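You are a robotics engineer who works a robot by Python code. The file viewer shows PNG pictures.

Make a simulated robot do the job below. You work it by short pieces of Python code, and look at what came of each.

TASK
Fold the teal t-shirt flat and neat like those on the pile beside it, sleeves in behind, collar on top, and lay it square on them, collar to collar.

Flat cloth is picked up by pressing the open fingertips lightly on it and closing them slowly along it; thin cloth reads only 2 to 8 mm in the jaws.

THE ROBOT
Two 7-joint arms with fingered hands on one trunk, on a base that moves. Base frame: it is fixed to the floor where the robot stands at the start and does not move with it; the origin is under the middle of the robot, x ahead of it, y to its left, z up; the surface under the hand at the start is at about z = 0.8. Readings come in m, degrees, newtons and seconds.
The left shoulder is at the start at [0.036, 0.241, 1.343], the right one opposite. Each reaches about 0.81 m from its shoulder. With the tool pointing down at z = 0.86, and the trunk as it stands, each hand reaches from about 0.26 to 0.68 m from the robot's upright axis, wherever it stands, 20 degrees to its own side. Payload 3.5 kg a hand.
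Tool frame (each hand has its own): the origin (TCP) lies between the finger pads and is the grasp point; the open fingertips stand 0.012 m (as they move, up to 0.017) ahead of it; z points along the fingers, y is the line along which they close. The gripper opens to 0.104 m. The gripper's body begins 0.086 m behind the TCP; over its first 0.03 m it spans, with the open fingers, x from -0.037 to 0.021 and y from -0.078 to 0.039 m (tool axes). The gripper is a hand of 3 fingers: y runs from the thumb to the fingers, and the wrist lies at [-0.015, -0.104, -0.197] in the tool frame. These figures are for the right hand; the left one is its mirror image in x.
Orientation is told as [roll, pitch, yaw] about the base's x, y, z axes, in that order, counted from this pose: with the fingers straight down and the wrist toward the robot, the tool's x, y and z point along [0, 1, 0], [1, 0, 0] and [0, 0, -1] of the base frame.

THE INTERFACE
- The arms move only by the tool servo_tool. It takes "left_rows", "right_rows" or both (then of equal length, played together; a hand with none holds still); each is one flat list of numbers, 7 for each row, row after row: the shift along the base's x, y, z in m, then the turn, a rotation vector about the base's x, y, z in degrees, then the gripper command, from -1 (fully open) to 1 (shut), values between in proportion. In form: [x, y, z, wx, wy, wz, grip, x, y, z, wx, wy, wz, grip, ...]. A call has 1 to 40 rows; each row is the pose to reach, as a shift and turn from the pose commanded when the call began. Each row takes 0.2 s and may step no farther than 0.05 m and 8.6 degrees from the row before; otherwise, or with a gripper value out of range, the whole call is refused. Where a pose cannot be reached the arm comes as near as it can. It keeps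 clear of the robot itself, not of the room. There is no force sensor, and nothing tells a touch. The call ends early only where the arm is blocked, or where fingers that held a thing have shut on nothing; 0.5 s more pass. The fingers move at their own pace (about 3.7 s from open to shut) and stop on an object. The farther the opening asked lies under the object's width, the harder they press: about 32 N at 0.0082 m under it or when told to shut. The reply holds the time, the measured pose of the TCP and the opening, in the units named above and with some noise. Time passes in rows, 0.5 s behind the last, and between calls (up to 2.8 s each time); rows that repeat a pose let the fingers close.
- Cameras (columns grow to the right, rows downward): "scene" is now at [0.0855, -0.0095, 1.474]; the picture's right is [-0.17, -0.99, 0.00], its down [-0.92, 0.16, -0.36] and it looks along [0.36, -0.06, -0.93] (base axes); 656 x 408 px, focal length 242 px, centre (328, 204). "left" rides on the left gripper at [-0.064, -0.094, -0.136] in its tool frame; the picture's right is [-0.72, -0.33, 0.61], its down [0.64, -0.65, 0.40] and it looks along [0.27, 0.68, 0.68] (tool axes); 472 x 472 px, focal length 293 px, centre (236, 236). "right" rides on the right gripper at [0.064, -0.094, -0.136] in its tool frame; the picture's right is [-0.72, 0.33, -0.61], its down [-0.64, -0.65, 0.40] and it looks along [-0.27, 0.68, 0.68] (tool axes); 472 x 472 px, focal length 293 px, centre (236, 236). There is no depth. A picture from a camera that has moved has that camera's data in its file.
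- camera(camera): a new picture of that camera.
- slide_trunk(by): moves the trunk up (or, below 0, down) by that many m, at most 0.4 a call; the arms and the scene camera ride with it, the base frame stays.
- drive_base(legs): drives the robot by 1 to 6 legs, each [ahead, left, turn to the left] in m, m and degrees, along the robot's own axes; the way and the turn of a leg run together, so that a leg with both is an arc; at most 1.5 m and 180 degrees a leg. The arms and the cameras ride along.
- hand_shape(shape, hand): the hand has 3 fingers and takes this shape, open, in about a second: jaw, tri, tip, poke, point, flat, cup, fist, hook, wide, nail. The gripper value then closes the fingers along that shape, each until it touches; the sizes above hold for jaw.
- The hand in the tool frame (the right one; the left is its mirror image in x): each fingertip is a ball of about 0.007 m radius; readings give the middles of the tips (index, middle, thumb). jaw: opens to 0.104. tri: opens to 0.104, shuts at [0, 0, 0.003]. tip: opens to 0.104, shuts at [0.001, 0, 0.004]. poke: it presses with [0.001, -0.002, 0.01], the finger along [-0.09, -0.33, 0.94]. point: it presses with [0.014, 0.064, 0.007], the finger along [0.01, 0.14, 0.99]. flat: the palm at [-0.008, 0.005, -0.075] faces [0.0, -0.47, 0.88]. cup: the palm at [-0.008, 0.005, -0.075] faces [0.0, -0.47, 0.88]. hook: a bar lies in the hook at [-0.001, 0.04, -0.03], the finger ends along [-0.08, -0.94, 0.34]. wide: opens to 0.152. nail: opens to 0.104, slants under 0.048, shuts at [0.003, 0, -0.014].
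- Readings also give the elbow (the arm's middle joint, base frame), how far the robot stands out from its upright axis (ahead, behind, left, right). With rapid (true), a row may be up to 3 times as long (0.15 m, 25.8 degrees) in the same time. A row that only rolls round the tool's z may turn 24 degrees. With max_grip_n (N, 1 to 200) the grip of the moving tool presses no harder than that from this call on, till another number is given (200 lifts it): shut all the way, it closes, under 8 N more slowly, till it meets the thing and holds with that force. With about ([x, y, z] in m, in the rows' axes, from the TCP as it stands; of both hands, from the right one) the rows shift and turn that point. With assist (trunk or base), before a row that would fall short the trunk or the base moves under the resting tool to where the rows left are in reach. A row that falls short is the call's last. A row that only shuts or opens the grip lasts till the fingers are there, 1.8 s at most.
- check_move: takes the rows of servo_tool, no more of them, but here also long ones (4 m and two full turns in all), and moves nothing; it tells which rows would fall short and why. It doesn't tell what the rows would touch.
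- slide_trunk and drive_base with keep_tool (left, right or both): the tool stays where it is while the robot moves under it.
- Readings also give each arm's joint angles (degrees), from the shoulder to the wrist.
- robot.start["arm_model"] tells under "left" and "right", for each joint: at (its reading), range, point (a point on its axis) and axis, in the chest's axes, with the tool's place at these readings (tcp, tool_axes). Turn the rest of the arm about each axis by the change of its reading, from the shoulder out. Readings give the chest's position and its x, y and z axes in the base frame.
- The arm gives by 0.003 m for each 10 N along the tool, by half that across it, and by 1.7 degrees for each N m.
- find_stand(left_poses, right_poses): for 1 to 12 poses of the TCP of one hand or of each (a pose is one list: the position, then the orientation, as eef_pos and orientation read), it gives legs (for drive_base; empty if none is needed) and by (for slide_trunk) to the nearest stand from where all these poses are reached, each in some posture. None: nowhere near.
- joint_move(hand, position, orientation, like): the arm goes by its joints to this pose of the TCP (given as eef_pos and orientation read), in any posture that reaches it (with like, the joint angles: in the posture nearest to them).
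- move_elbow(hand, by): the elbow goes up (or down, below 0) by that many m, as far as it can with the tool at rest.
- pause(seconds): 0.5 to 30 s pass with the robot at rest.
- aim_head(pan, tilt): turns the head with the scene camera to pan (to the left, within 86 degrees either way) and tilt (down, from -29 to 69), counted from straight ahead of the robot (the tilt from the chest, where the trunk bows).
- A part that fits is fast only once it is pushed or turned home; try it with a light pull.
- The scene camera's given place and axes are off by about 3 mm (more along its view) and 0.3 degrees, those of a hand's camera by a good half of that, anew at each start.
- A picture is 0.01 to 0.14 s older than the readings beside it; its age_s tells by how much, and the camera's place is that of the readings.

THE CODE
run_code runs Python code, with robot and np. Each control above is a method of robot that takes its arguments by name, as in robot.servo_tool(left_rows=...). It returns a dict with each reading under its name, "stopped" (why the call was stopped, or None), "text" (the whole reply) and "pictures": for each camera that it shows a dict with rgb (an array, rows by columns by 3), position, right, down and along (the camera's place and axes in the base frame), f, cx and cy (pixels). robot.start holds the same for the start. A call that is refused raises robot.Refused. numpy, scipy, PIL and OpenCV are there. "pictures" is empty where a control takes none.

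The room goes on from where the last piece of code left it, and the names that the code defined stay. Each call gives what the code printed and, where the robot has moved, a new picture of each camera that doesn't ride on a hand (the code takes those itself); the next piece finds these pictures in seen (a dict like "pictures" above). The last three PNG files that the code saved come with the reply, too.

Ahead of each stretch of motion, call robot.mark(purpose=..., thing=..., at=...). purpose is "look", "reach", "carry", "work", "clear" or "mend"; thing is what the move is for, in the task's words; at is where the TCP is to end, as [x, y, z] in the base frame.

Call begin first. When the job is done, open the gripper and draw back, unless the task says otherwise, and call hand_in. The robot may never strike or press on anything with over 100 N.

Request:
begin()

```text
The code runs in /workdir/runs/start0.
clock: 0.0
left_eef_pos: [0.3796, 0.1542, 1.0873]
left_orientation: [0.1, 0.1, 0.1]
left_finger_gap: 0.1037
left_shape: jaw
left_fingertips: [[-0.0068, 0.0577, 0.003], [0.011, 0.0594, 0.0043], [0.0001, -0.0588, 0.0016]]
left_joint angles: [13.9, -3.9, -16.0, 139.2, -11.4, -115.0, 8.1]
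left_elbow: [0.122, 0.212, 1.054]
right_eef_pos: [0.4324, -0.1912, 0.9938]
right_orientation: [0.1, -0.1, 0.1]
right_finger_gap: 0.1036
right_shape: jaw
right_fingertips: [[0.0051, 0.0577, 0.0028], [-0.0107, 0.059, 0.0037], [-0.0002, -0.0597, 0.0022]]
right_joint angles: [10.6, 14.6, -16.9, 122.2, 4.1, -90.2, 21.8]
right_elbow: [0.104, -0.309, 1.056]
trunk travel left (down, up): [-0.438, 0.316]
robot x, y, heading: [0.0045, 0.0005, 0.0]
stands out: [0.51, 0.24, 0.3, 0.37]
chest position: [0.0157, 0.0, 1.3443]
chest axes: [[0.999, 0.0, -0.0436], [0.0, 1.0, 0.0], [0.0436, 0.0, 0.999]]
head pan, tilt: [-9.8, 68.7]
at 0 s; pictures: scene
```

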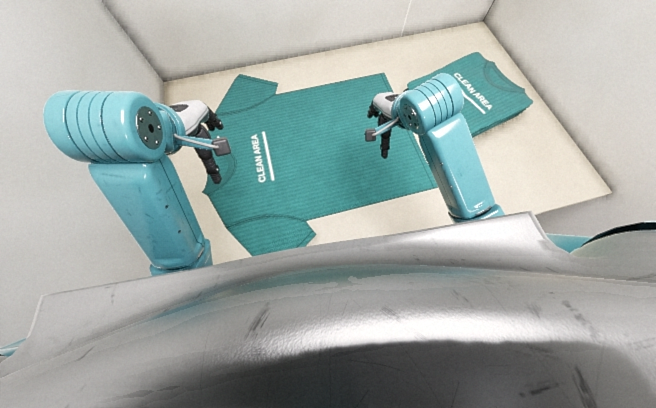

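```python
from PIL import Image
import json
print(robot.start.keys())
print(robot.start['text'] if 'text' in robot.start else '')
print(robot.start['arm_model'])
P={}
for c in ['scene','left','right']:
    r=robot.camera(camera=c)
    p=r['pictures'][c]; P[c]=p
    print(c,{k:v for k,v in p.items() if k!='rgb'})
    im=Image.fromarray(p['rgb'])
    im.resize((im.width*2,im.height*2),Image.LANCZOS).save(f'{c}0.png')
```

```text
dict_keys(['stopped', 'text', 'clock', 'left_eef_pos', 'left_orientation', 'left_finger_gap', 'left_shape', 'left_fingertips', 'left_joint angles', 'left_elbow', 'right_eef_pos', 'right_orientation', 'right_finger_gap', 'right_shape', 'right_fingertips', 'right_joint angles', 'right_elbow', 'trunk travel left (down, up)', 'robot x, y, heading', 'stands out', 'chest position', 'chest axes', 'head pan, tilt', 'pictures', 'arm_model'])
clock: 0.0
left_eef_pos: [0.3796, 0.1542, 1.0873]
left_orientation: [0.1, 0.1, 0.1]
left_finger_gap: 0.1037
left_shape: jaw
left_fingertips: [[-0.0068, 0.0577, 0.003], [0.011, 0.0594, 0.0043], [0.0001, -0.0588, 0.0016]]
left_joint angles: [13.9, -3.9, -16.0, 139.2, -11.4, -115.0, 8.1]
left_elbow: [0.122, 0.212, 1.054]
right_eef_pos: [0.4324, -0.1912, 0.9938]
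right_orientation: [0.1, -0.1, 0.1]
right_finger_gap: 0.1036
right_shape: jaw
right_fingertips: [[0.0051, 0.0577, 0.0028], [-0.0107, 0.059, 0.0037], [-0.0002, -0.0597, 0.0022]]
right_joint angles: [10.6, 14.6, -16.9, 122.2, 4.1, -90.2, 21.8]
right_elbow: [0.104, -0.309, 1.056]
trunk travel left (down, up): [-0.438, 0.316]
robot x, y, heading: [0.0045, 0.0005, 0.0]
stands out: [0.51, 0.24, 0.3, 0.37]
chest position: [0.0157, 0.0, 1.3443]
chest axes: [[0.999, 0.0, -0.0436], [0.0, 1.0, 0.0], [0.0436, 0.0, 0.999]]
head pan, tilt: [-9.8, 68.7]
{'left': {'at': [13.91, -3.9, -16.03, 139.21, -11.42, -114.99, 8.12], 'range': [[-66.0, 170.0], [-23.0, 147.0], [-147.0, 147.0], [2.0, 144.0], [-164.0, 164.0], [-115.0, 115.0], [-172.0, 172.0]], 'point': [[0.02, 0.1735, 0.0], [0.02, 0.2405, 0.0], [0.0417, 0.2344, -0.0876], [0.119, 0.2121, -0.2849], [0.1816, 0.1933, -0.2178], [0.262, 0.169, -0.0482], [0.2969, 0.1691, -0.0907]], 'axis': [[0.0, -1.0, 0.0], [0.9707, 0.0, 0.2403], [-0.2398, 0.0681, 0.9684], [-0.2839, -0.9589, -0.0029], [-0.425, 0.1285, -0.896], [-0.1081, -0.99, -0.0907], [-0.635, -0.0015, 0.7725]], 'slides': [False, False, False, False, False, False, False], 'tcp': [0.3747, 0.1542, -0.2409], 'tool_axes': [[-0.001, 1.0, 0.001], [0.9991, 0.001, 0.0423], [0.0423, 0.0011, -0.9991]]}, 'right': {'at': [10.57, 14.61, -16.87, 122.23, 4.14, -90.18, 21.85], 'range': [[-66.0, 170.0], [-23.0, 147.0], [-147.0, 147.0], [2.0, 144.0], [-164.0, 164.0], [-115.0, 115.0], [-172.0, 172.0]], 'point': [[0.02, -0.1735, 0.0], [0.02, -0.2405, 0.0], [0.0361, -0.2633, -0.0861], [0.101, -0.3085, -0.2839], [0.1834, -0.2772, -0.2524], [0.3182, -0.2068, -0.1398], [0.3533, -0.2067, -0.1821]], 'axis': [[0.0, -1.0, 0.0], [-0.983, 0.0, -0.1835], [0.1776, -0.2522, -0.9512], [0.2409, -0.926, 0.2905], [0.7124, 0.372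, 0.595], [0.2879, -0.9282, 0.2357], [0.6378, 0.0022, -0.7702]], 'slides': [False, False, False, False, False, False, False], 'tcp': [0.4316, -0.1912, -0.332], 'tool_axes': [[-0.0014, 1.0, 0.0018], [0.9989, 0.0013, 0.0459], [0.0459, 0.0018, -0.9989]]}}
scene {'position': array([ 0.0855, -0.0095,  1.474 ]), 'right': array([-0.1694, -0.9855,  0.    ]), 'down': array([-0.918 ,  0.1578, -0.3638]), 'along': array([ 0.3585, -0.0616, -0.9315]), 'f': 242.4, 'cx': 328.0, 'cy': 204.0, 'age_s': 0.044}
left {'position': array([0.2856, 0.0909, 1.223 ]), 'right': array([-0.3268, -0.7191, -0.6133]), 'down': array([-0.6535,  0.6407, -0.4029]), 'along': array([ 0.6827,  0.2692, -0.6794]), 'f': 293.3, 'cx': 236.0, 'cy': 236.0, 'age_s': 0.013}
right {'position': array([ 0.3368, -0.1268,  1.1288]), 'right': array([ 0.3252, -0.7199,  0.6132]), 'down': array([-0.6516, -0.6406, -0.4064]), 'along': array([ 0.6853, -0.2674, -0.6774]), 'f': 293.3, 'cx': 236.0, 'cy': 236.0, 'age_s': 0.037}
at 0 s; pictures: scene0.png, left0.png, right0.png
```

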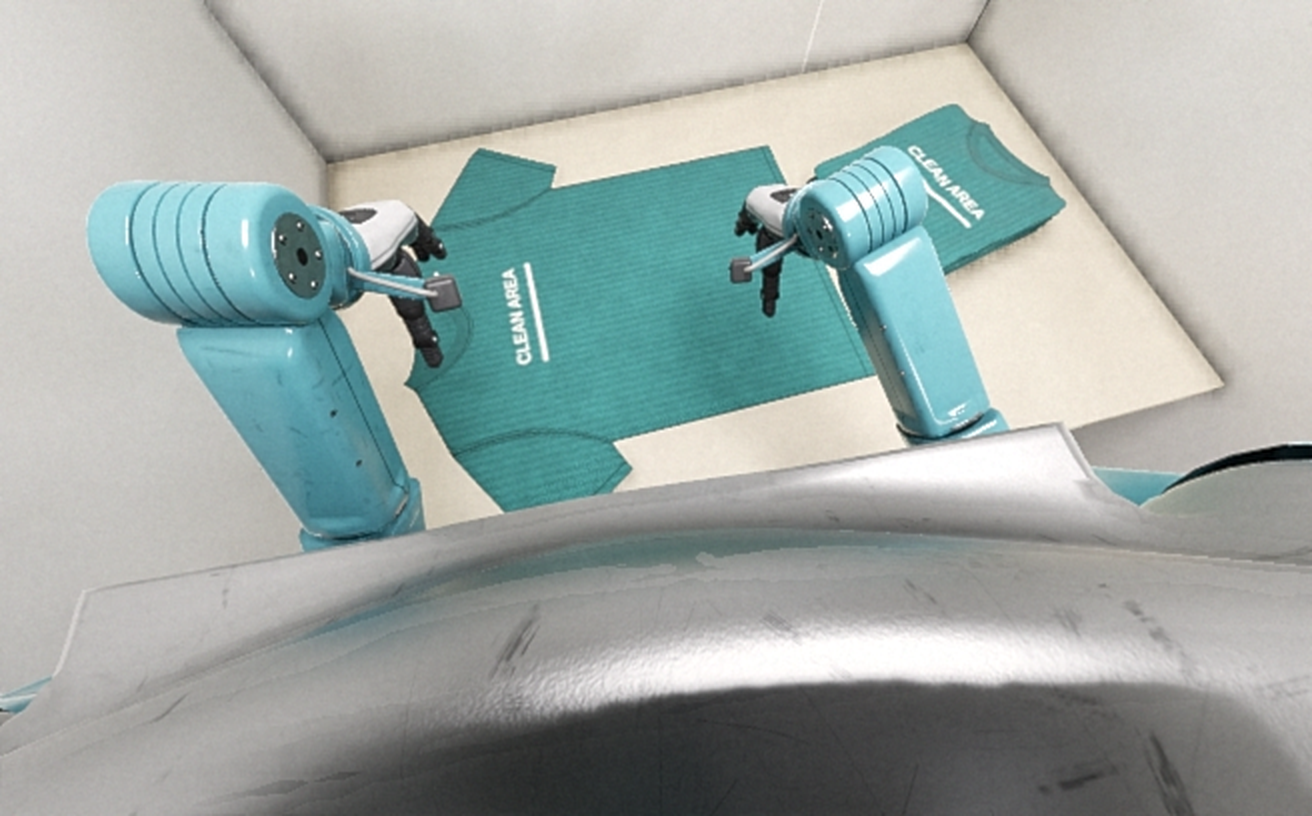

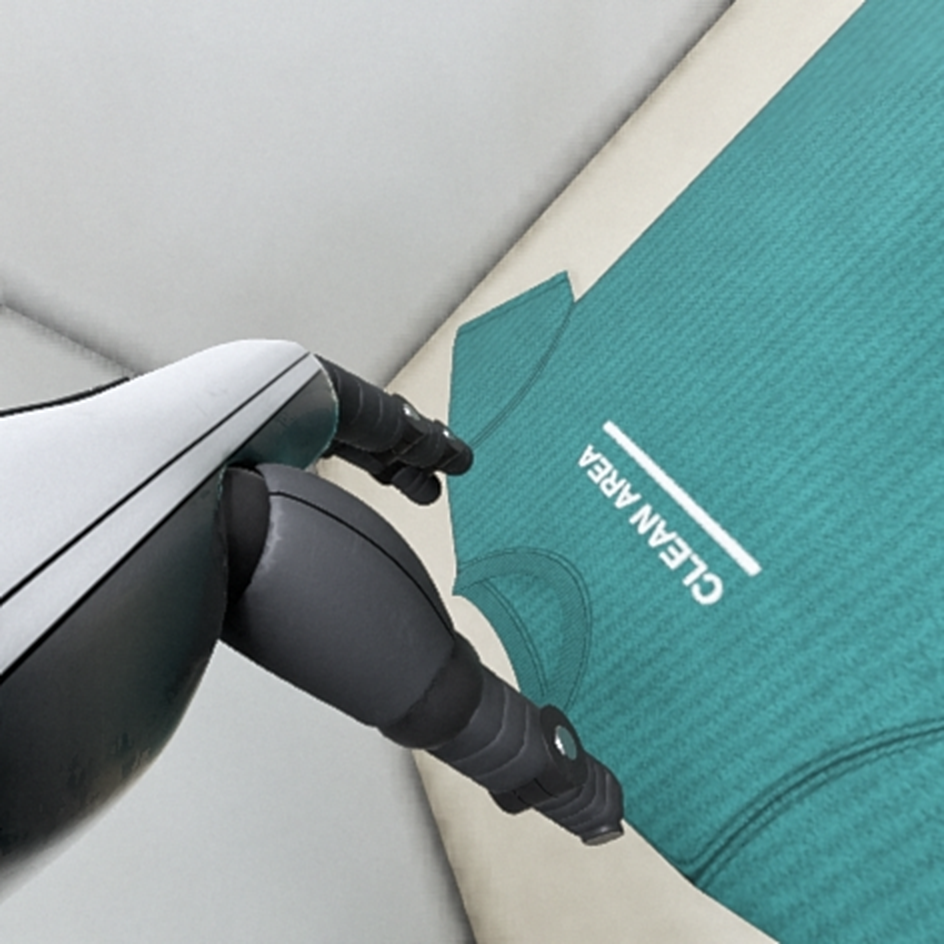

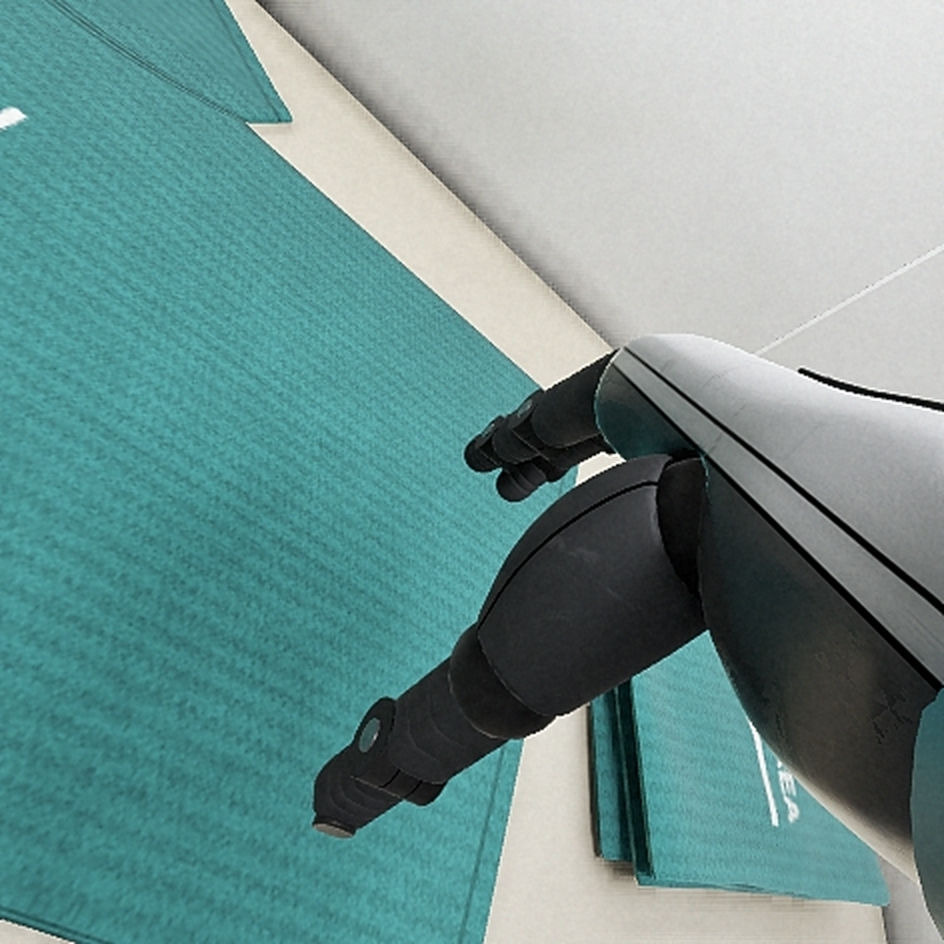

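```python
import cv2
def proj(p,X):
    X=np.asarray(X,float); d=X-p['position']
    z=d@p['along']
    return np.stack([p['cx']+p['f']*(d@p['right'])/z, p['cy']+p['f']*(d@p['down'])/z],-1), z
def ray(p,u,v):
    return p['along']+p['right']*(u-p['cx'])/p['f']+p['down']*(v-p['cy'])/p['f']
def bp(p,u,v,z=0.8):
    d=ray(p,u,v); t=(z-p['position'][2])/d[2]; return p['position']+t*d
def top(p,z=0.8,xr=(0.1,0.95),yr=(-0.95,0.5),s=900,grid=True):
    xs=np.arange(xr[1],xr[0],-1/s); ys=np.arange(yr[1],yr[0],-1/s)
    Y,X=np.meshgrid(ys,xs)
    uv,zz=proj(p,np.stack([X,Y,np.full_like(X,z)],-1))
    uv[zz<=0.01]=-10
    im=cv2.remap(np.ascontiguousarray(p['rgb']),(uv[...,0]-0.5).astype(np.float32),(uv[...,1]-0.5).astype(np.float32),cv2.INTER_CUBIC)
    if grid:
        ov=im.copy()
        for x in np.arange(np.ceil(xr[0]*10)/10,xr[1],0.1):
            r=int(round((xr[1]-x)*s)); cv2.line(ov,(0,r),(im.shape[1],r),(255,0,0),1); cv2.putText(im,f'{x:.1f}',(2,r-2),0,0.45,(255,0,0),1);cv2.putText(ov,f'{x:.1f}',(2,r-2),0,0.45,(255,0,0),1)
        for y in np.arange(np.ceil(yr[0]*10)/10,yr[1],0.1):
            c=int(round((yr[1]-y)*s)); cv2.line(ov,(c,0),(c,im.shape[0]),(255,0,0),1); cv2.putText(im,f'{y:.1f}',(c+2,12),0,0.45,(255,0,0),1);cv2.putText(ov,f'{y:.1f}',(c+2,12),0,0.45,(255,0,0),1)
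        im=cv2.addWeighted(im,0.65,ov,0.35,0)
    return im
for c in P: Image.fromarray(top(P[c])).save(f't_{c}.png')
```

```text
at 0 s; pictures: t_scene.png, t_left.png, t_right.png
```

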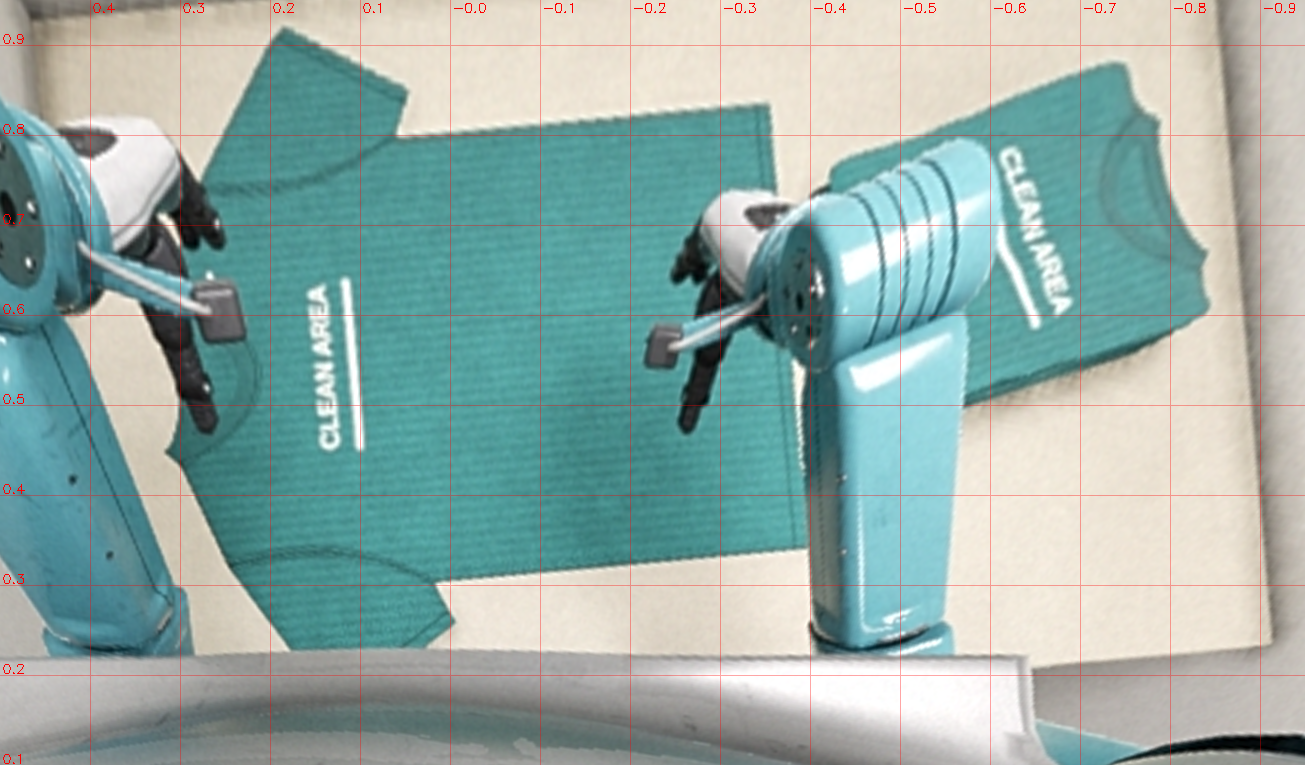

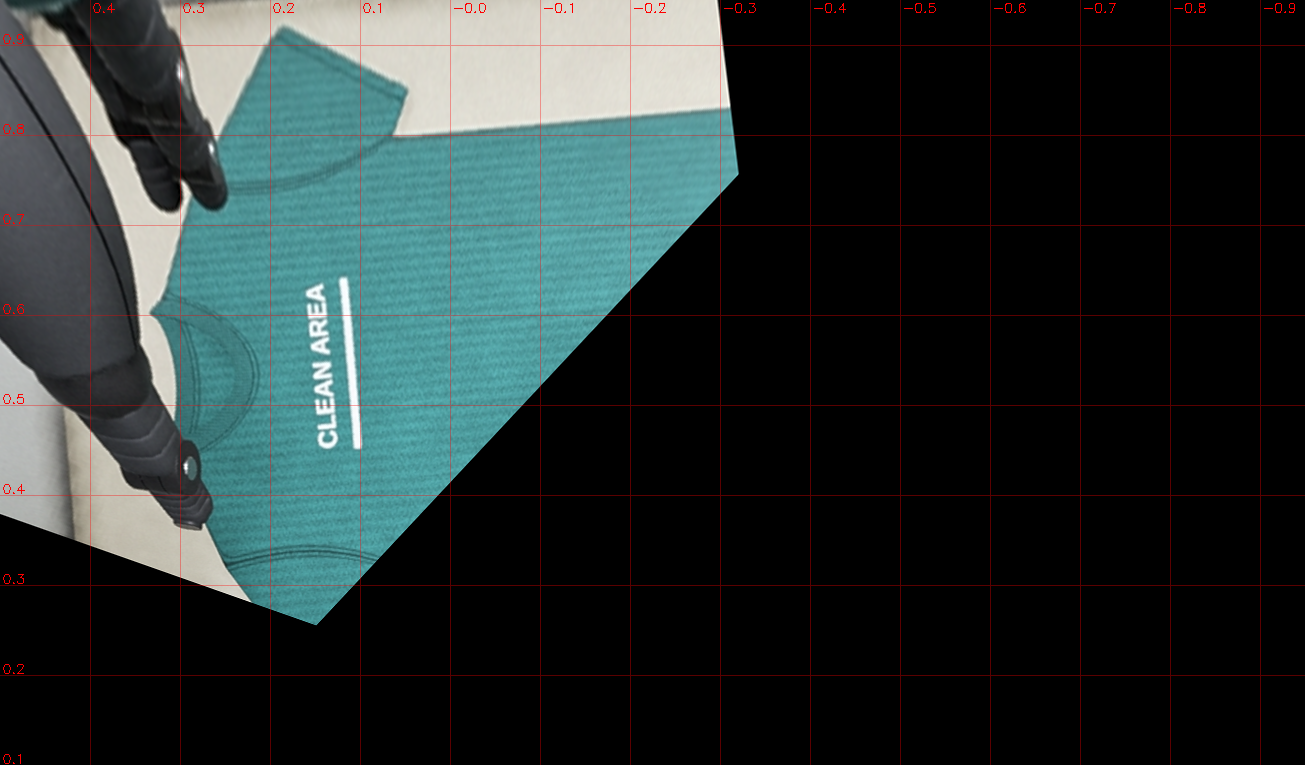

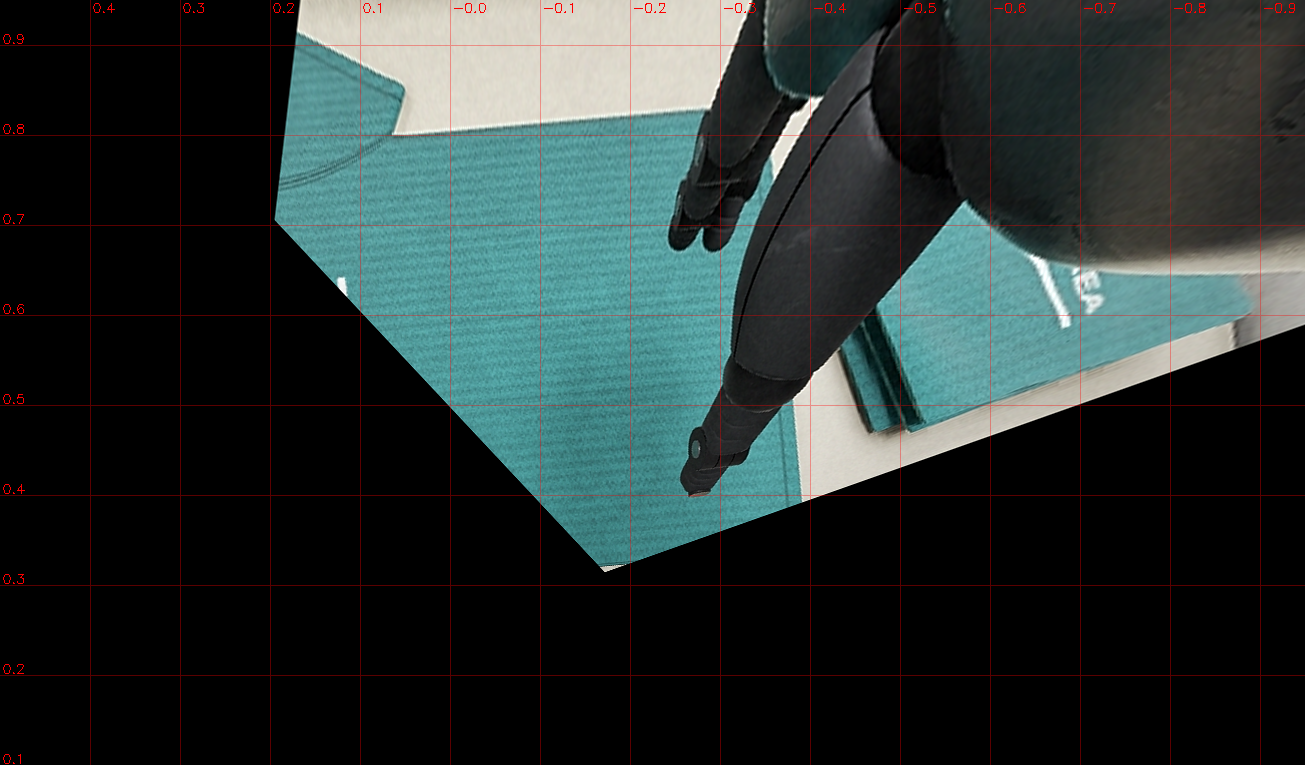

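```python
from scipy.spatial.transform import Rotation as Rot
def fs(**k):
    try:
        r=robot.find_stand(**k); print(r['text'])
    except Exception as e: print('ERR',e)
fs(left_poses=[[0.663,0.29,0.812,0,0,5]],right_poses=[[0.72,-0.34,0.812,0,0,5]])
fs(right_poses=[[0.80,-0.3,0.812,0,0,0]])
fs(right_poses=[[0.68,-0.3,0.812,0,0,0]])
fs(right_poses=[[0.5,-0.3,0.5,0,0,0]])
r=robot.check_move(right_rows=[0.72-0.4324,-0.34+0.1912,0.812-0.9938,0,0,5,0]); print(r['text'])
r=robot.check_move(left_rows=[0.663-0.3796,0.29-0.1542,0.812-1.0873,0,0,5,0]); print(r['text'])
im=Image.fromarray(P['scene']['rgb']).crop((380,0,656,260)); im.resize((im.width*4,im.height*4),Image.LANCZOS).save('a.png')
im=Image.fromarray(P['right']['rgb']).crop((250,300,472,472)); im.resize((im.width*5,im.height*5),Image.LANCZOS).save('b.png')
im=Image.fromarray(P['left']['rgb']).crop((200,200,400,400)); im.resize((im.width*5,im.height*5),Image.LANCZOS).save('c.png')
```

```text
legs: []
by: -0.4
legs: [[0.075, -0.15, 0.0], [0.0, 0.0, 30.0]]
by: -0.2
legs: []
by: -0.3
legs: []
by: -0.3
right hand would fall short: row 1 (row 1: the arm is stretched; short by 0.102 m and 1.0 degrees; the last pose is in reach with the trunk moved by -0.25 m; with assist the robot looks for a place from which the rows are in reach)
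right fingertips at the last pose, as now bent (base frame): [[0.777, -0.329, 0.809], [0.78, -0.346, 0.808], [0.661, -0.345, 0.81]]
left hand would fall short: row 1 (row 1: the arm is stretched; short by 0.042 m and 0.0 degrees; the last pose is in reach with the trunk moved by -0.15 m; with assist the robot looks for a place from which the rows are in reach)
left fingertips at the last pose, as now bent (base frame): [[0.721, 0.289, 0.809], [0.721, 0.306, 0.808], [0.604, 0.285, 0.81]]
at 0 s; pictures: scene, a.png, b.png, c.png
```

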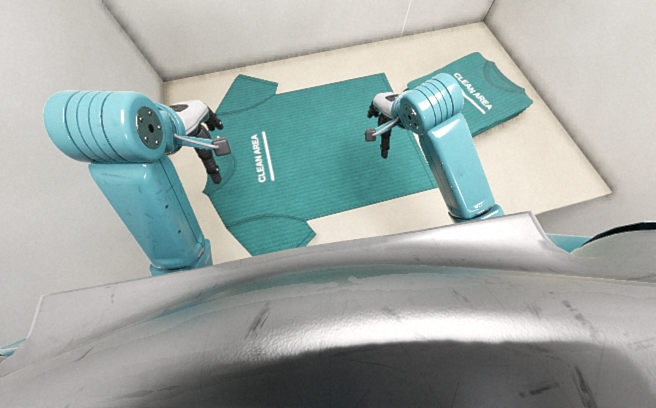

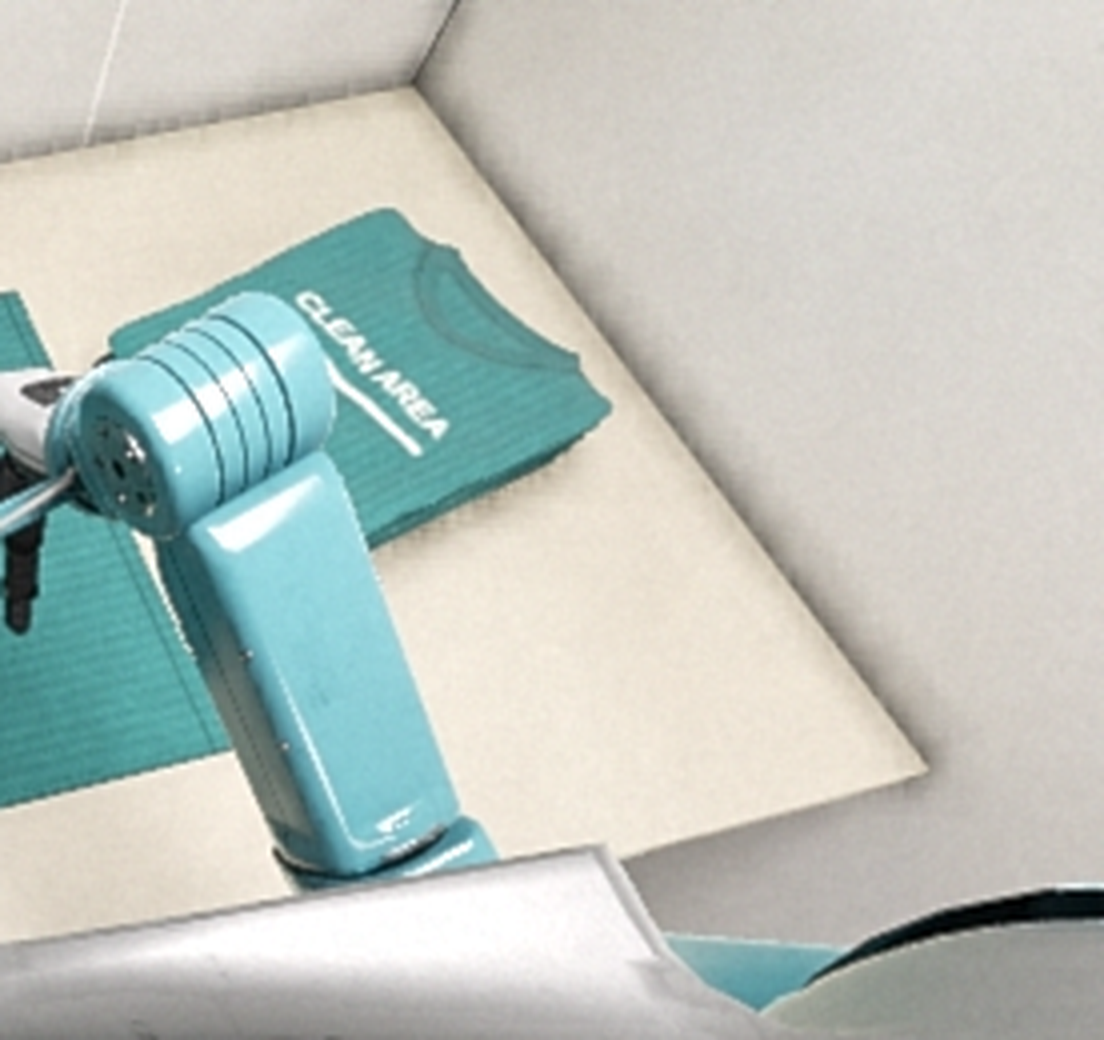

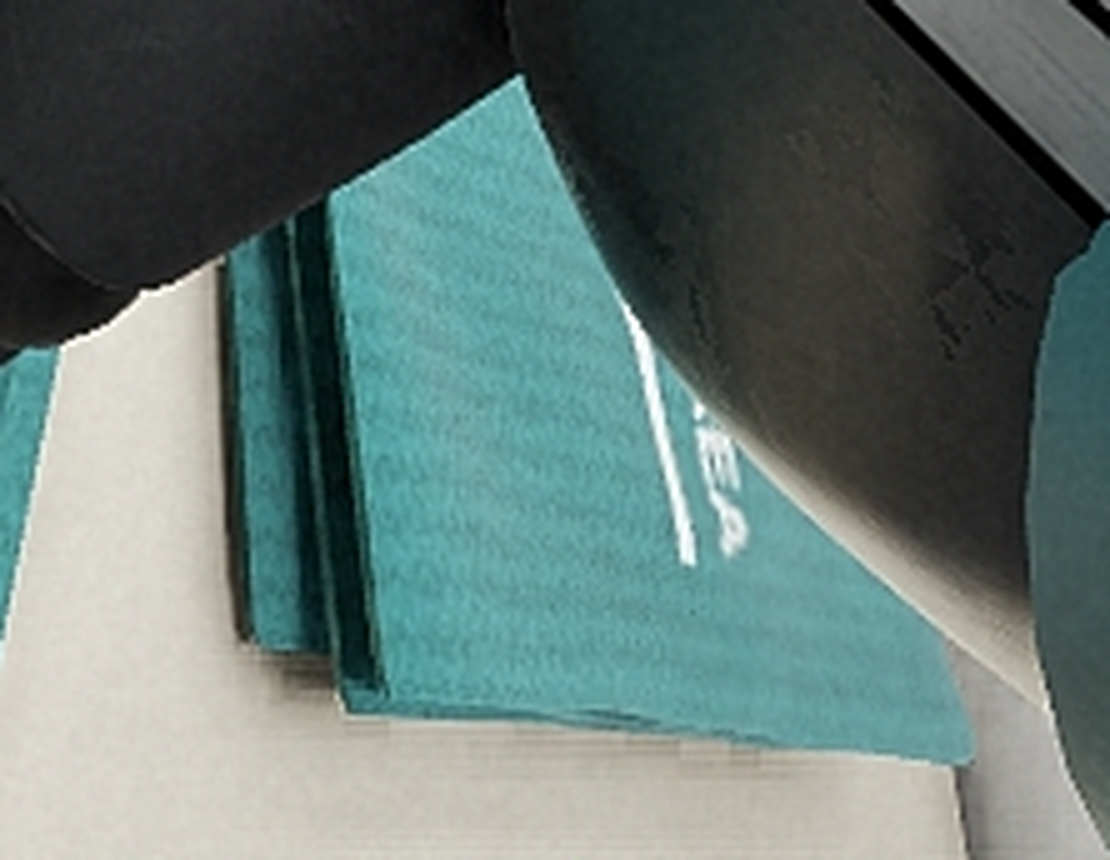

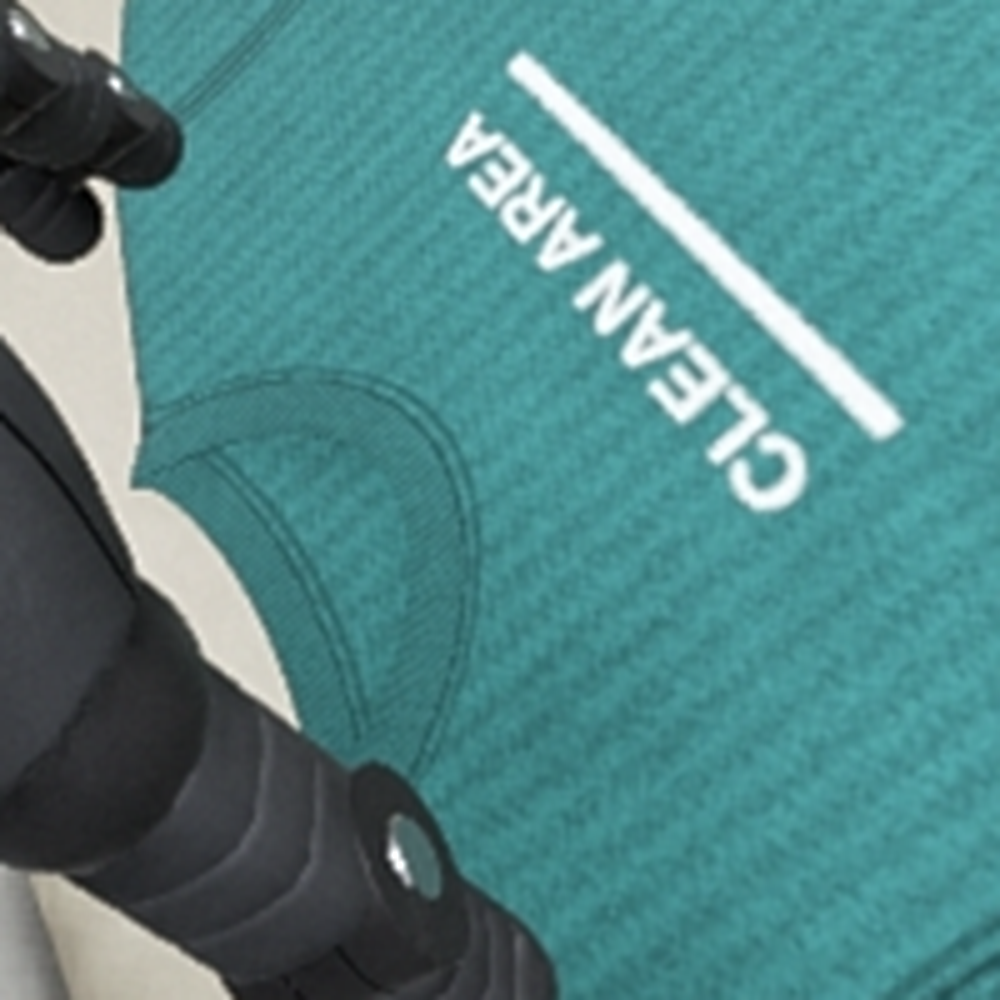

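```python
def avg(c,n=6):
    ps=[robot.camera(camera=c)['pictures'][c] for _ in range(n)]
    p=dict(ps[0]); p['rgb']=np.mean([q['rgb'] for q in ps],0).round().astype(np.uint8); return p
PA={c:avg(c) for c in P}
def ncc(a,b):
    a=a-a.mean(); b=b-b.mean(); return (a*b).sum()/np.sqrt((a*a).sum()*(b*b).sum())
def sweep(p,q,xr,yr,zs):
    out=[]
    for z in zs:
        a=top(p,z,xr,yr,1000,False)[...,0].astype(float); b=top(q,z,xr,yr,1000,False)[...,0].astype(float)
        out.append(ncc(cv2.GaussianBlur(a,(0,0),1.5),cv2.GaussianBlur(b,(0,0),1.5)))
    i=int(np.argmax(out)); return round(zs[i],4),round(out[i],3)
zs=np.arange(0.78,0.82,0.001)
print('print L/S',sweep(PA['left'],PA['scene'],(0.43,0.66),(0.08,0.18),zs))
print('sleeve L/S',sweep(PA['left'],PA['scene'],(0.78,0.93),(0.0,0.22),zs))
print('sleeve R/S',sweep(PA['right'],PA['scene'],(0.78,0.93),(0.0,0.16),zs))
print('sleeve R/L',sweep(PA['right'],PA['left'],(0.78,0.93),(0.0,0.16),zs))
print('hem R/S',sweep(PA['right'],PA['scene'],(0.40,0.46),(-0.39,-0.34),zs))
Image.fromarray(top(PA['scene'],0.802,(0.15,1.1),(-0.5,0.5),1200)).save('a.png')
Image.fromarray(top(PA['left'],0.802,(0.25,0.95),(0.0,0.5),1400)).save('b.png')
Image.fromarray(top(PA['scene'],0.842,(0.35,0.95),(-0.9,-0.3),1600)).save('c.png')
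# arm model
R0=np.array([[0,1,0],[1,0,0],[0,0,-1.]]).T
def Rof(rpy): return Rot.from_euler('xyz',rpy,degrees=True).as_matrix()@R0
def rpyof(R): return Rot.from_matrix(R@R0.T).as_euler('xyz',degrees=True)
AM=robot.start['arm_model']
def fk(side,q):
    m=AM[side]; R=np.eye(3); t=np.zeros(3); pts=[]
    for i in range(7):
        a=np.array(m['axis'][i]); a/=np.linalg.norm(a); p0=np.array(m['point'][i])
        pts.append(R@p0+t)
        Ri=Rot.from_rotvec(a*np.radians(q[i]-m['at'][i])).as_matrix()
        t=R@(p0-Ri@p0)+t; R=R@Ri
    return R@np.array(m['tcp'])+t, R@np.array(m['tool_axes']).T, np.array(pts)
print(fk('left',AM['left']['at'])[:2])
r=robot.check_move(left_rows=[0.663-0.3796,0.29-0.1542,0.0,0,0,5,0],right_rows=[0.69-0.4324,-0.34+0.1912,0.1,0,0,5,0]); print(r['text'])
```

```text
print L/S (np.float64(0.782), np.float64(0.974))
sleeve L/S (np.float64(0.803), np.float64(0.996))
sleeve R/S (np.float64(0.805), np.float64(0.994))
sleeve R/L (np.float64(0.802), np.float64(0.996))
hem R/S (np.float64(0.8), np.float64(0.906))
(array([ 0.3747,  0.1542, -0.2409]), array([[-0.001 ,  0.9991,  0.0423],
       [ 1.    ,  0.001 ,  0.0011],
       [ 0.001 ,  0.0423, -0.9991]]))
every row is in reach
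left fingertips at the last pose, as now bent (base frame): [[0.721, 0.289, 1.084], [0.721, 0.306, 1.083], [0.604, 0.285, 1.085]]
right fingertips at the last pose, as now bent (base frame): [[0.747, -0.329, 1.091], [0.75, -0.346, 1.09], [0.631, -0.345, 1.092]]
at 0 s; pictures: scene, a.png, b.png, c.png
```

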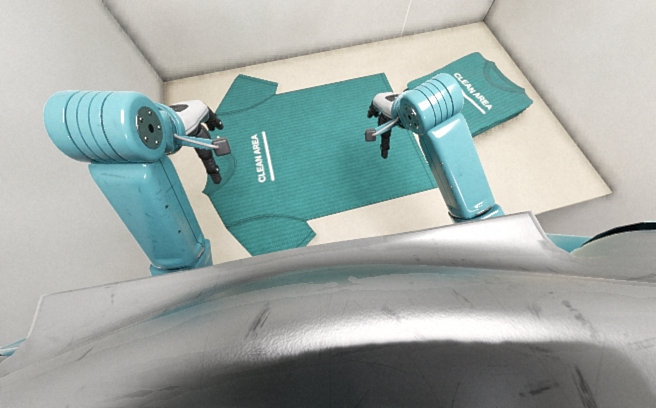

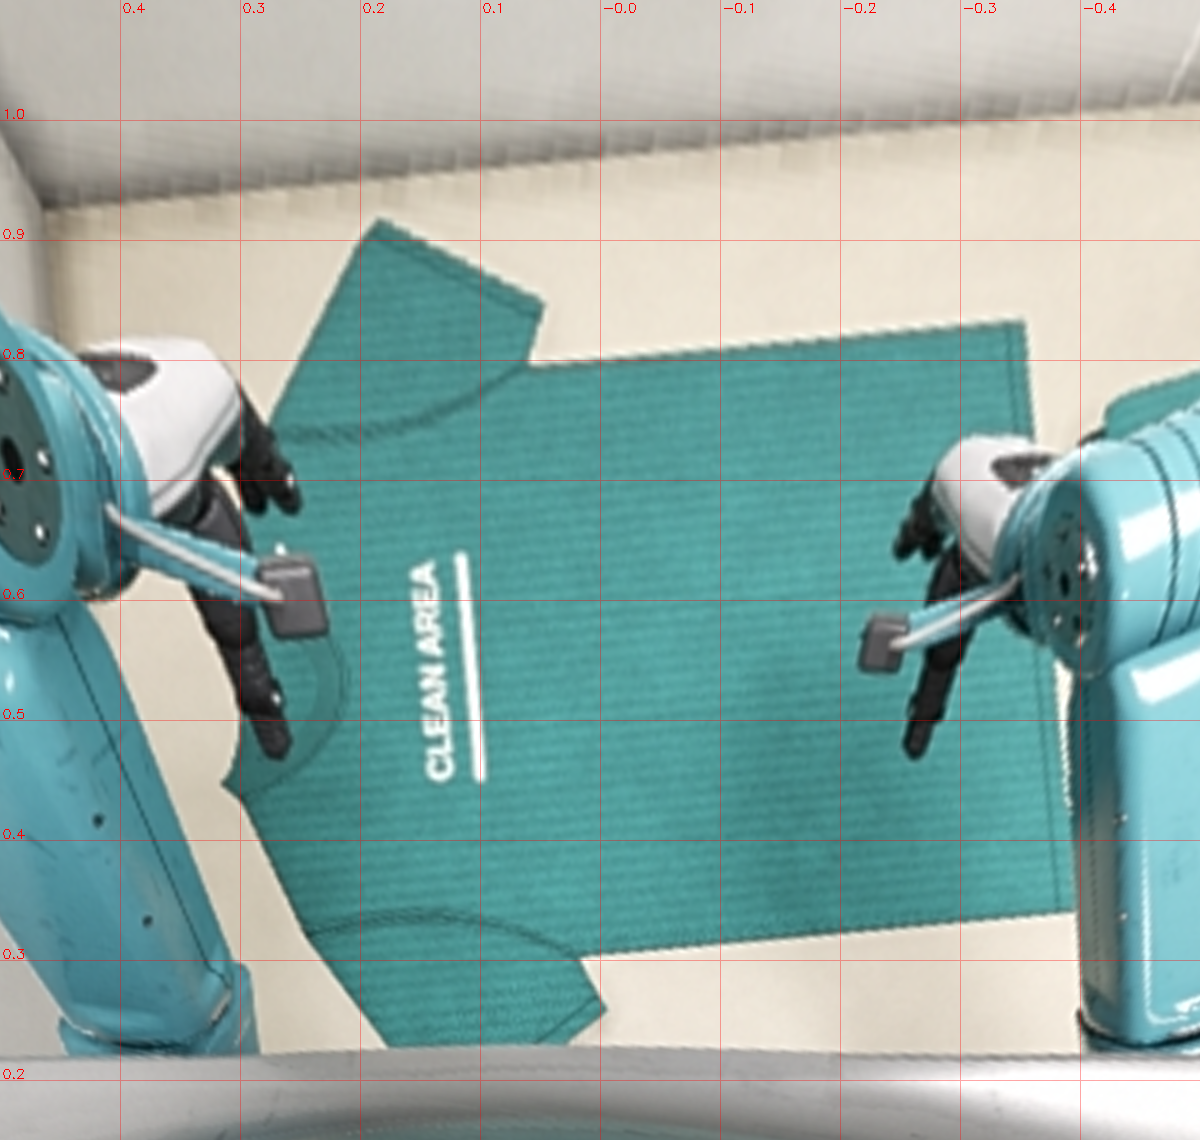

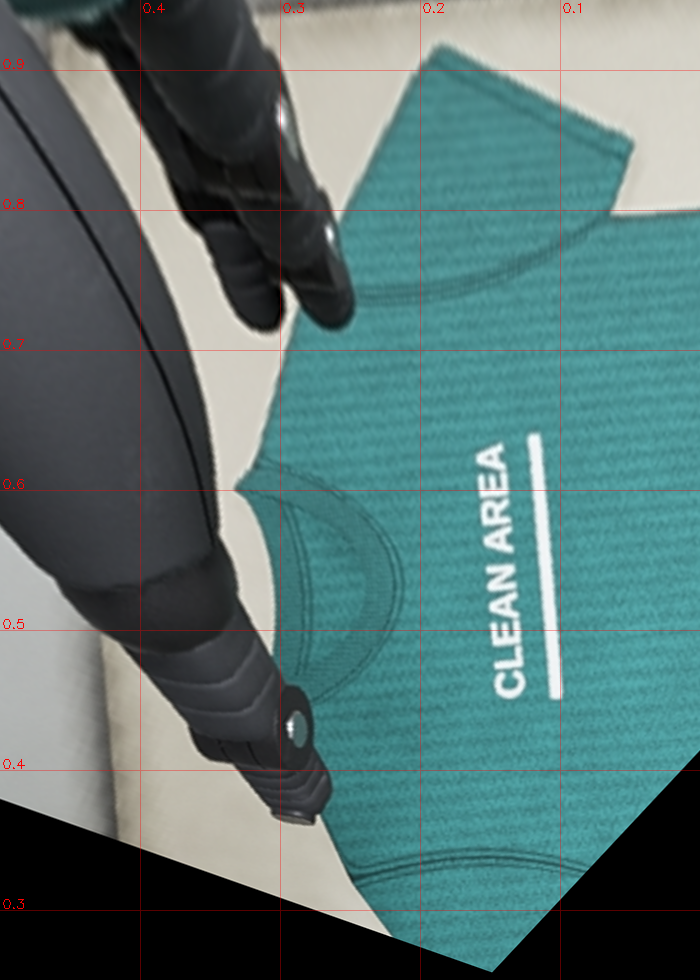

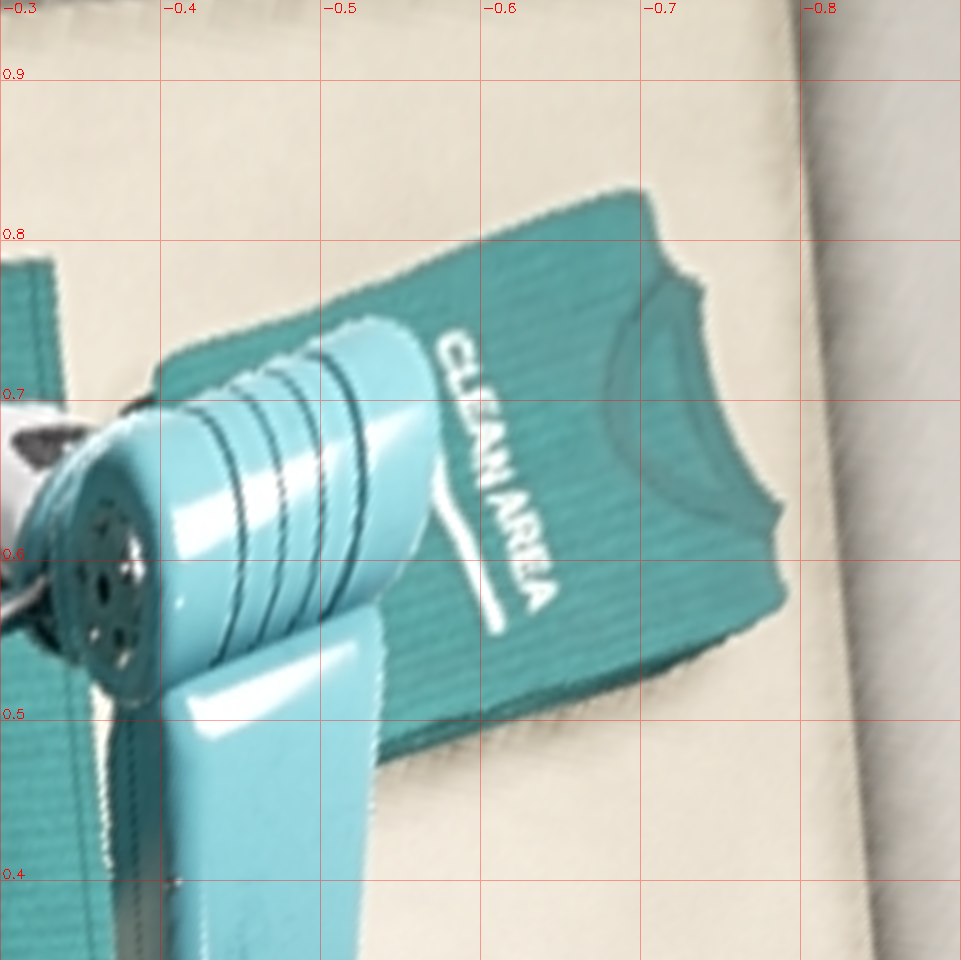

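```python
from scipy.spatial.transform import Slerp
from scipy.interpolate import PchipInterpolator
TH=5.3
W=np.array([np.cos(np.radians(TH)),np.sin(np.radians(TH)),0]); U=np.array([-W[1],W[0],0]); Z=np.array([0,0,1.])
H0=np.array([0.588,-0.373,0]); SC=H0@W; UC=H0@U
def su(s,u,z): return s*W+(u+UC)*U+z*Z      # s: distance ahead along shirt width, u: from hem
def tosu(p): p=np.asarray(p); return np.array([p@W,p@U-UC,p[2]])
def G(gap): return float(np.clip(1-2*gap/0.104,-1,1))
cmd={}; last={}
def sync(r,sides=('left','right')):
    for s in sides:
        g=cmd[s][2] if s in cmd else -1
        cmd[s]=[np.array(r[s+'_eef_pos'],float),Rof(r[s+'_orientation']),g]
def show(r,full=False):
    last.update(r)
    print('t',r['clock'],'stopped',r['stopped'])
    for s in ('left','right'):
        p=np.array(r[s+'_eef_pos'])
        print(s,p,'su',tosu(p).round(4),r[s+'_orientation'],'gap',r[s+'_finger_gap'],'err',((p-cmd[s][0])*1000).round(1),'elbow su',tosu(r[s+'_elbow']).round(3),'q',r[s+'_joint angles'])
        if full: print('   tips',r[s+'_fingertips'])
    if full: print('chest',r['chest position'],r['chest axes'][2],'base',r['robot x, y, heading'],'trunk',r['trunk travel left (down, up)'],'out',r['stands out'])
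def path(side,wps,ns,ease=True):
    """wps: list of (pos,rpy,grip); ns rows for each leg; smooth through the points"""
    p0,Rc,g0=cmd[side]
    K=np.array([np.r_[p0,rpyof(Rc),g0]]+[np.r_[w[0],w[1],w[2]] for w in wps])
    t=np.r_[0,np.cumsum(ns)].astype(float); N=int(t[-1])
    tt=np.arange(1,N+1,dtype=float)
    if ease:
        f=PchipInterpolator(np.r_[-1,t,N+1],np.vstack([K[0],K,K[-1]])); V=f(tt)
    else: V=np.stack([np.interp(tt,t,K[:,j]) for j in range(7)],1)
    return [(v[:3],Rof(v[3:6]),float(np.clip(v[6],-1,1))) for v in V]
def rows(side,poses):
    p0,Rc,_=cmd[side]; out=[]
    for p,R,g in poses: out+=list(p-p0)+list(Rot.from_matrix(R@Rc.T).as_rotvec(degrees=True))+[g]
    return [round(float(x),5) for x in out]
def steps(side,poses):
    a=[cmd[side]]+list(poses)
    return (round(max(np.linalg.norm(a[i+1][0]-a[i][0]) for i in range(len(poses))),4),
            round(max(np.degrees(Rot.from_matrix(a[i+1][1]@a[i][1].T).magnitude()) for i in range(len(poses))),2))
def kw(L,R):
    k={}
    if L: k['left_rows']=rows('left',L)
    if R: k['right_rows']=rows('right',R)
    return k
def chk(L=None,R=None):
    for s,x in (('left',L),('right',R)):
        if x: print(s,len(x),'steps',steps(s,x))
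    t=robot.check_move(**kw(L,R))['text']; print('\n'.join(l for l in t.split('\n') if 'fingertips at' not in l)); return 'every row is in reach' in t
def go(L=None,R=None,full=False,quiet=False,**k):
    r=robot.servo_tool(**kw(L,R),**k)
    if L: cmd['left']=list(L[-1])
    if R: cmd['right']=list(R[-1])
    if r['stopped']: print(r['text'])
    if quiet: last.update(r)
    else: show(r,full)
    return r
sync(robot.start)
gL=su(SC+0.135,0.638,0.82); gR=su(SC+0.135,0.025,0.82); print(gL,gR,SC)
robot.mark(purpose='reach',thing='teal t-shirt',at=[float(x) for x in gR])
r=robot.drive_base(legs=[[0.004,-0.094,5.3]]); sync(r); show(r,True)
L=path('left',[(gL+Z*0.26,[0,0,TH],G(0.06))],[11]); R=path('right',[(gR+Z*0.26,[0,0,TH],G(0.06))],[11])
if chk(L,R): r=go(L,R,True)
```

```text
[0.6634904  0.27474239 0.82      ] [ 0.72011357 -0.33563685  0.82      ] 0.5510318934149668
t 1.5 stopped None
left [0.3718 0.0952 1.0874] su [0.379  0.4862 1.0874] [0.1, 0.1, 5.3] gap 0.1037 err [0. 0. 0.] elbow su [0.122 0.545 1.054] q [13.9, -3.9, -16.0, 139.2, -11.4, -115.0, 8.1]
   tips [[-0.0068, 0.0577, 0.003], [0.011, 0.0594, 0.0043], [0.0001, -0.0588, 0.0016]]
right [ 0.4562 -0.2439  0.9936] su [0.4317 0.1407 0.9936] [0.1, -0.1, 5.3] gap 0.1036 err [0. 0. 0.] elbow su [0.103 0.024 1.056] q [10.6, 14.6, -16.9, 122.2, 4.1, -90.2, 21.8]
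   tips [[0.0051, 0.0577, 0.0028], [-0.0107, 0.059, 0.0037], [-0.0002, -0.0597, 0.0022]]
chest [0.0237, -0.092, 1.3443] [0.0435, 0.0034, 0.999] base [0.0074, -0.0945, 5.2] trunk [-0.438, 0.316] out [0.51, 0.24, 0.3, 0.37]
left 11 steps (np.float64(0.0466), np.float64(0.02))
right 11 steps (np.float64(0.0398), np.float64(0.02))
every row is in reach
t 4.1 stopped None
left [0.6628 0.2749 1.0802] su [0.6854 0.6382 1.0802] [0.0, 0.1, 5.4] gap 0.0602 err [-0.7  0.2  0.2] elbow su [0.307 0.638 1.225] q [63.6, 13.5, -11.3, 46.4, 18.0, -69.5, -1.4]
   tips [[-0.0063, 0.0376, 0.0047], [0.0113, 0.0372, 0.0043], [0.0001, -0.038, 0.0029]]
right [ 0.7203 -0.3348  1.0808] su [0.6863 0.0258 1.0808] [0.1, -0.1, 5.4] gap 0.0547 err [0.2 0.8 0.8] elbow su [0.306 0.026 1.226] q [63.9, 13.8, -11.7, 46.1, 18.6, -69.1, -1.6]
   tips [[0.0065, 0.0325, 0.0036], [-0.0107, 0.0341, 0.0037], [-0.0002, -0.034, 0.0027]]
chest [0.0236, -0.0915, 1.3437] [0.0436, 0.0041, 0.999] base [0.0074, -0.0948, 5.2] trunk [-0.438, 0.316] out [0.76, 0.24, 0.37, 0.37]
at 4 s; pictures: scene
```

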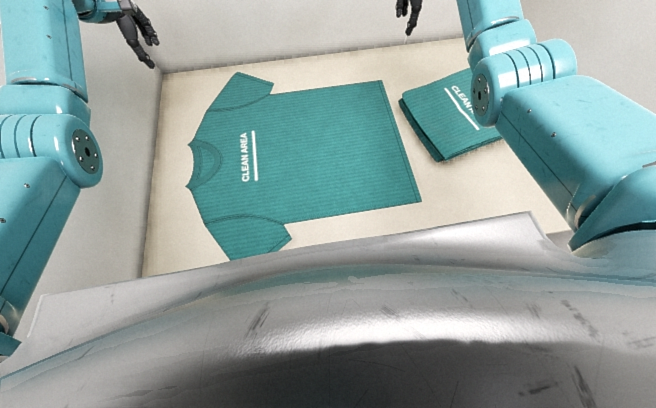

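```python
P1={c:avg(c,4) for c in ['scene','left','right']}
r=robot.slide_trunk(by=-0.2); sync(r); show(r,True)
P2={c:avg(c,3) for c in ['scene','left','right']}
def pair(Ps,name,k=1.5):
    im=np.hstack([Ps['left']['rgb'],Ps['right']['rgb']]); Image.fromarray(im).resize((int(im.shape[1]*k),int(im.shape[0]*k)),Image.LANCZOS).save(name)
pair(P1,'a.png'); pair(P2,'b.png')
Image.fromarray(top(P1['scene'],0.802,(0.15,1.1),(-0.9,0.5),950)).save('c.png')
```

```text
t 7.3 stopped None
left [0.6638 0.2751 0.881 ] su [0.6864 0.6383 0.881 ] [0.1, 0.0, 5.4] gap 0.0604 err [0. 0. 0.] elbow su [0.323 0.653 0.972] q [59.6, 16.1, -7.8, 70.2, 17.4, -81.0, 1.8]
   tips [[-0.0063, 0.0376, 0.0047], [0.0113, 0.0372, 0.0043], [0.0001, -0.038, 0.0029]]
right [ 0.7202 -0.3354  0.8806] su [0.6861 0.0252 0.8806] [0.0, -0.2, 5.4] gap 0.0612 err [0. 0. 0.] elbow su [0.322 0.01  0.971] q [59.4, 16.4, -8.0, 70.5, 17.8, -80.7, 1.8]
   tips [[0.0062, 0.0367, 0.0037], [-0.0106, 0.0366, 0.0038], [-0.0004, -0.0385, 0.003]]
chest [0.0734, -0.087, 1.1445] [0.1813, 0.0168, 0.9833] base [0.0073, -0.0948, 5.2] trunk [-0.238, 0.516] out [0.76, 0.24, 0.38, 0.38]
at 7 s; pictures: scene, a.png, b.png, c.png
```

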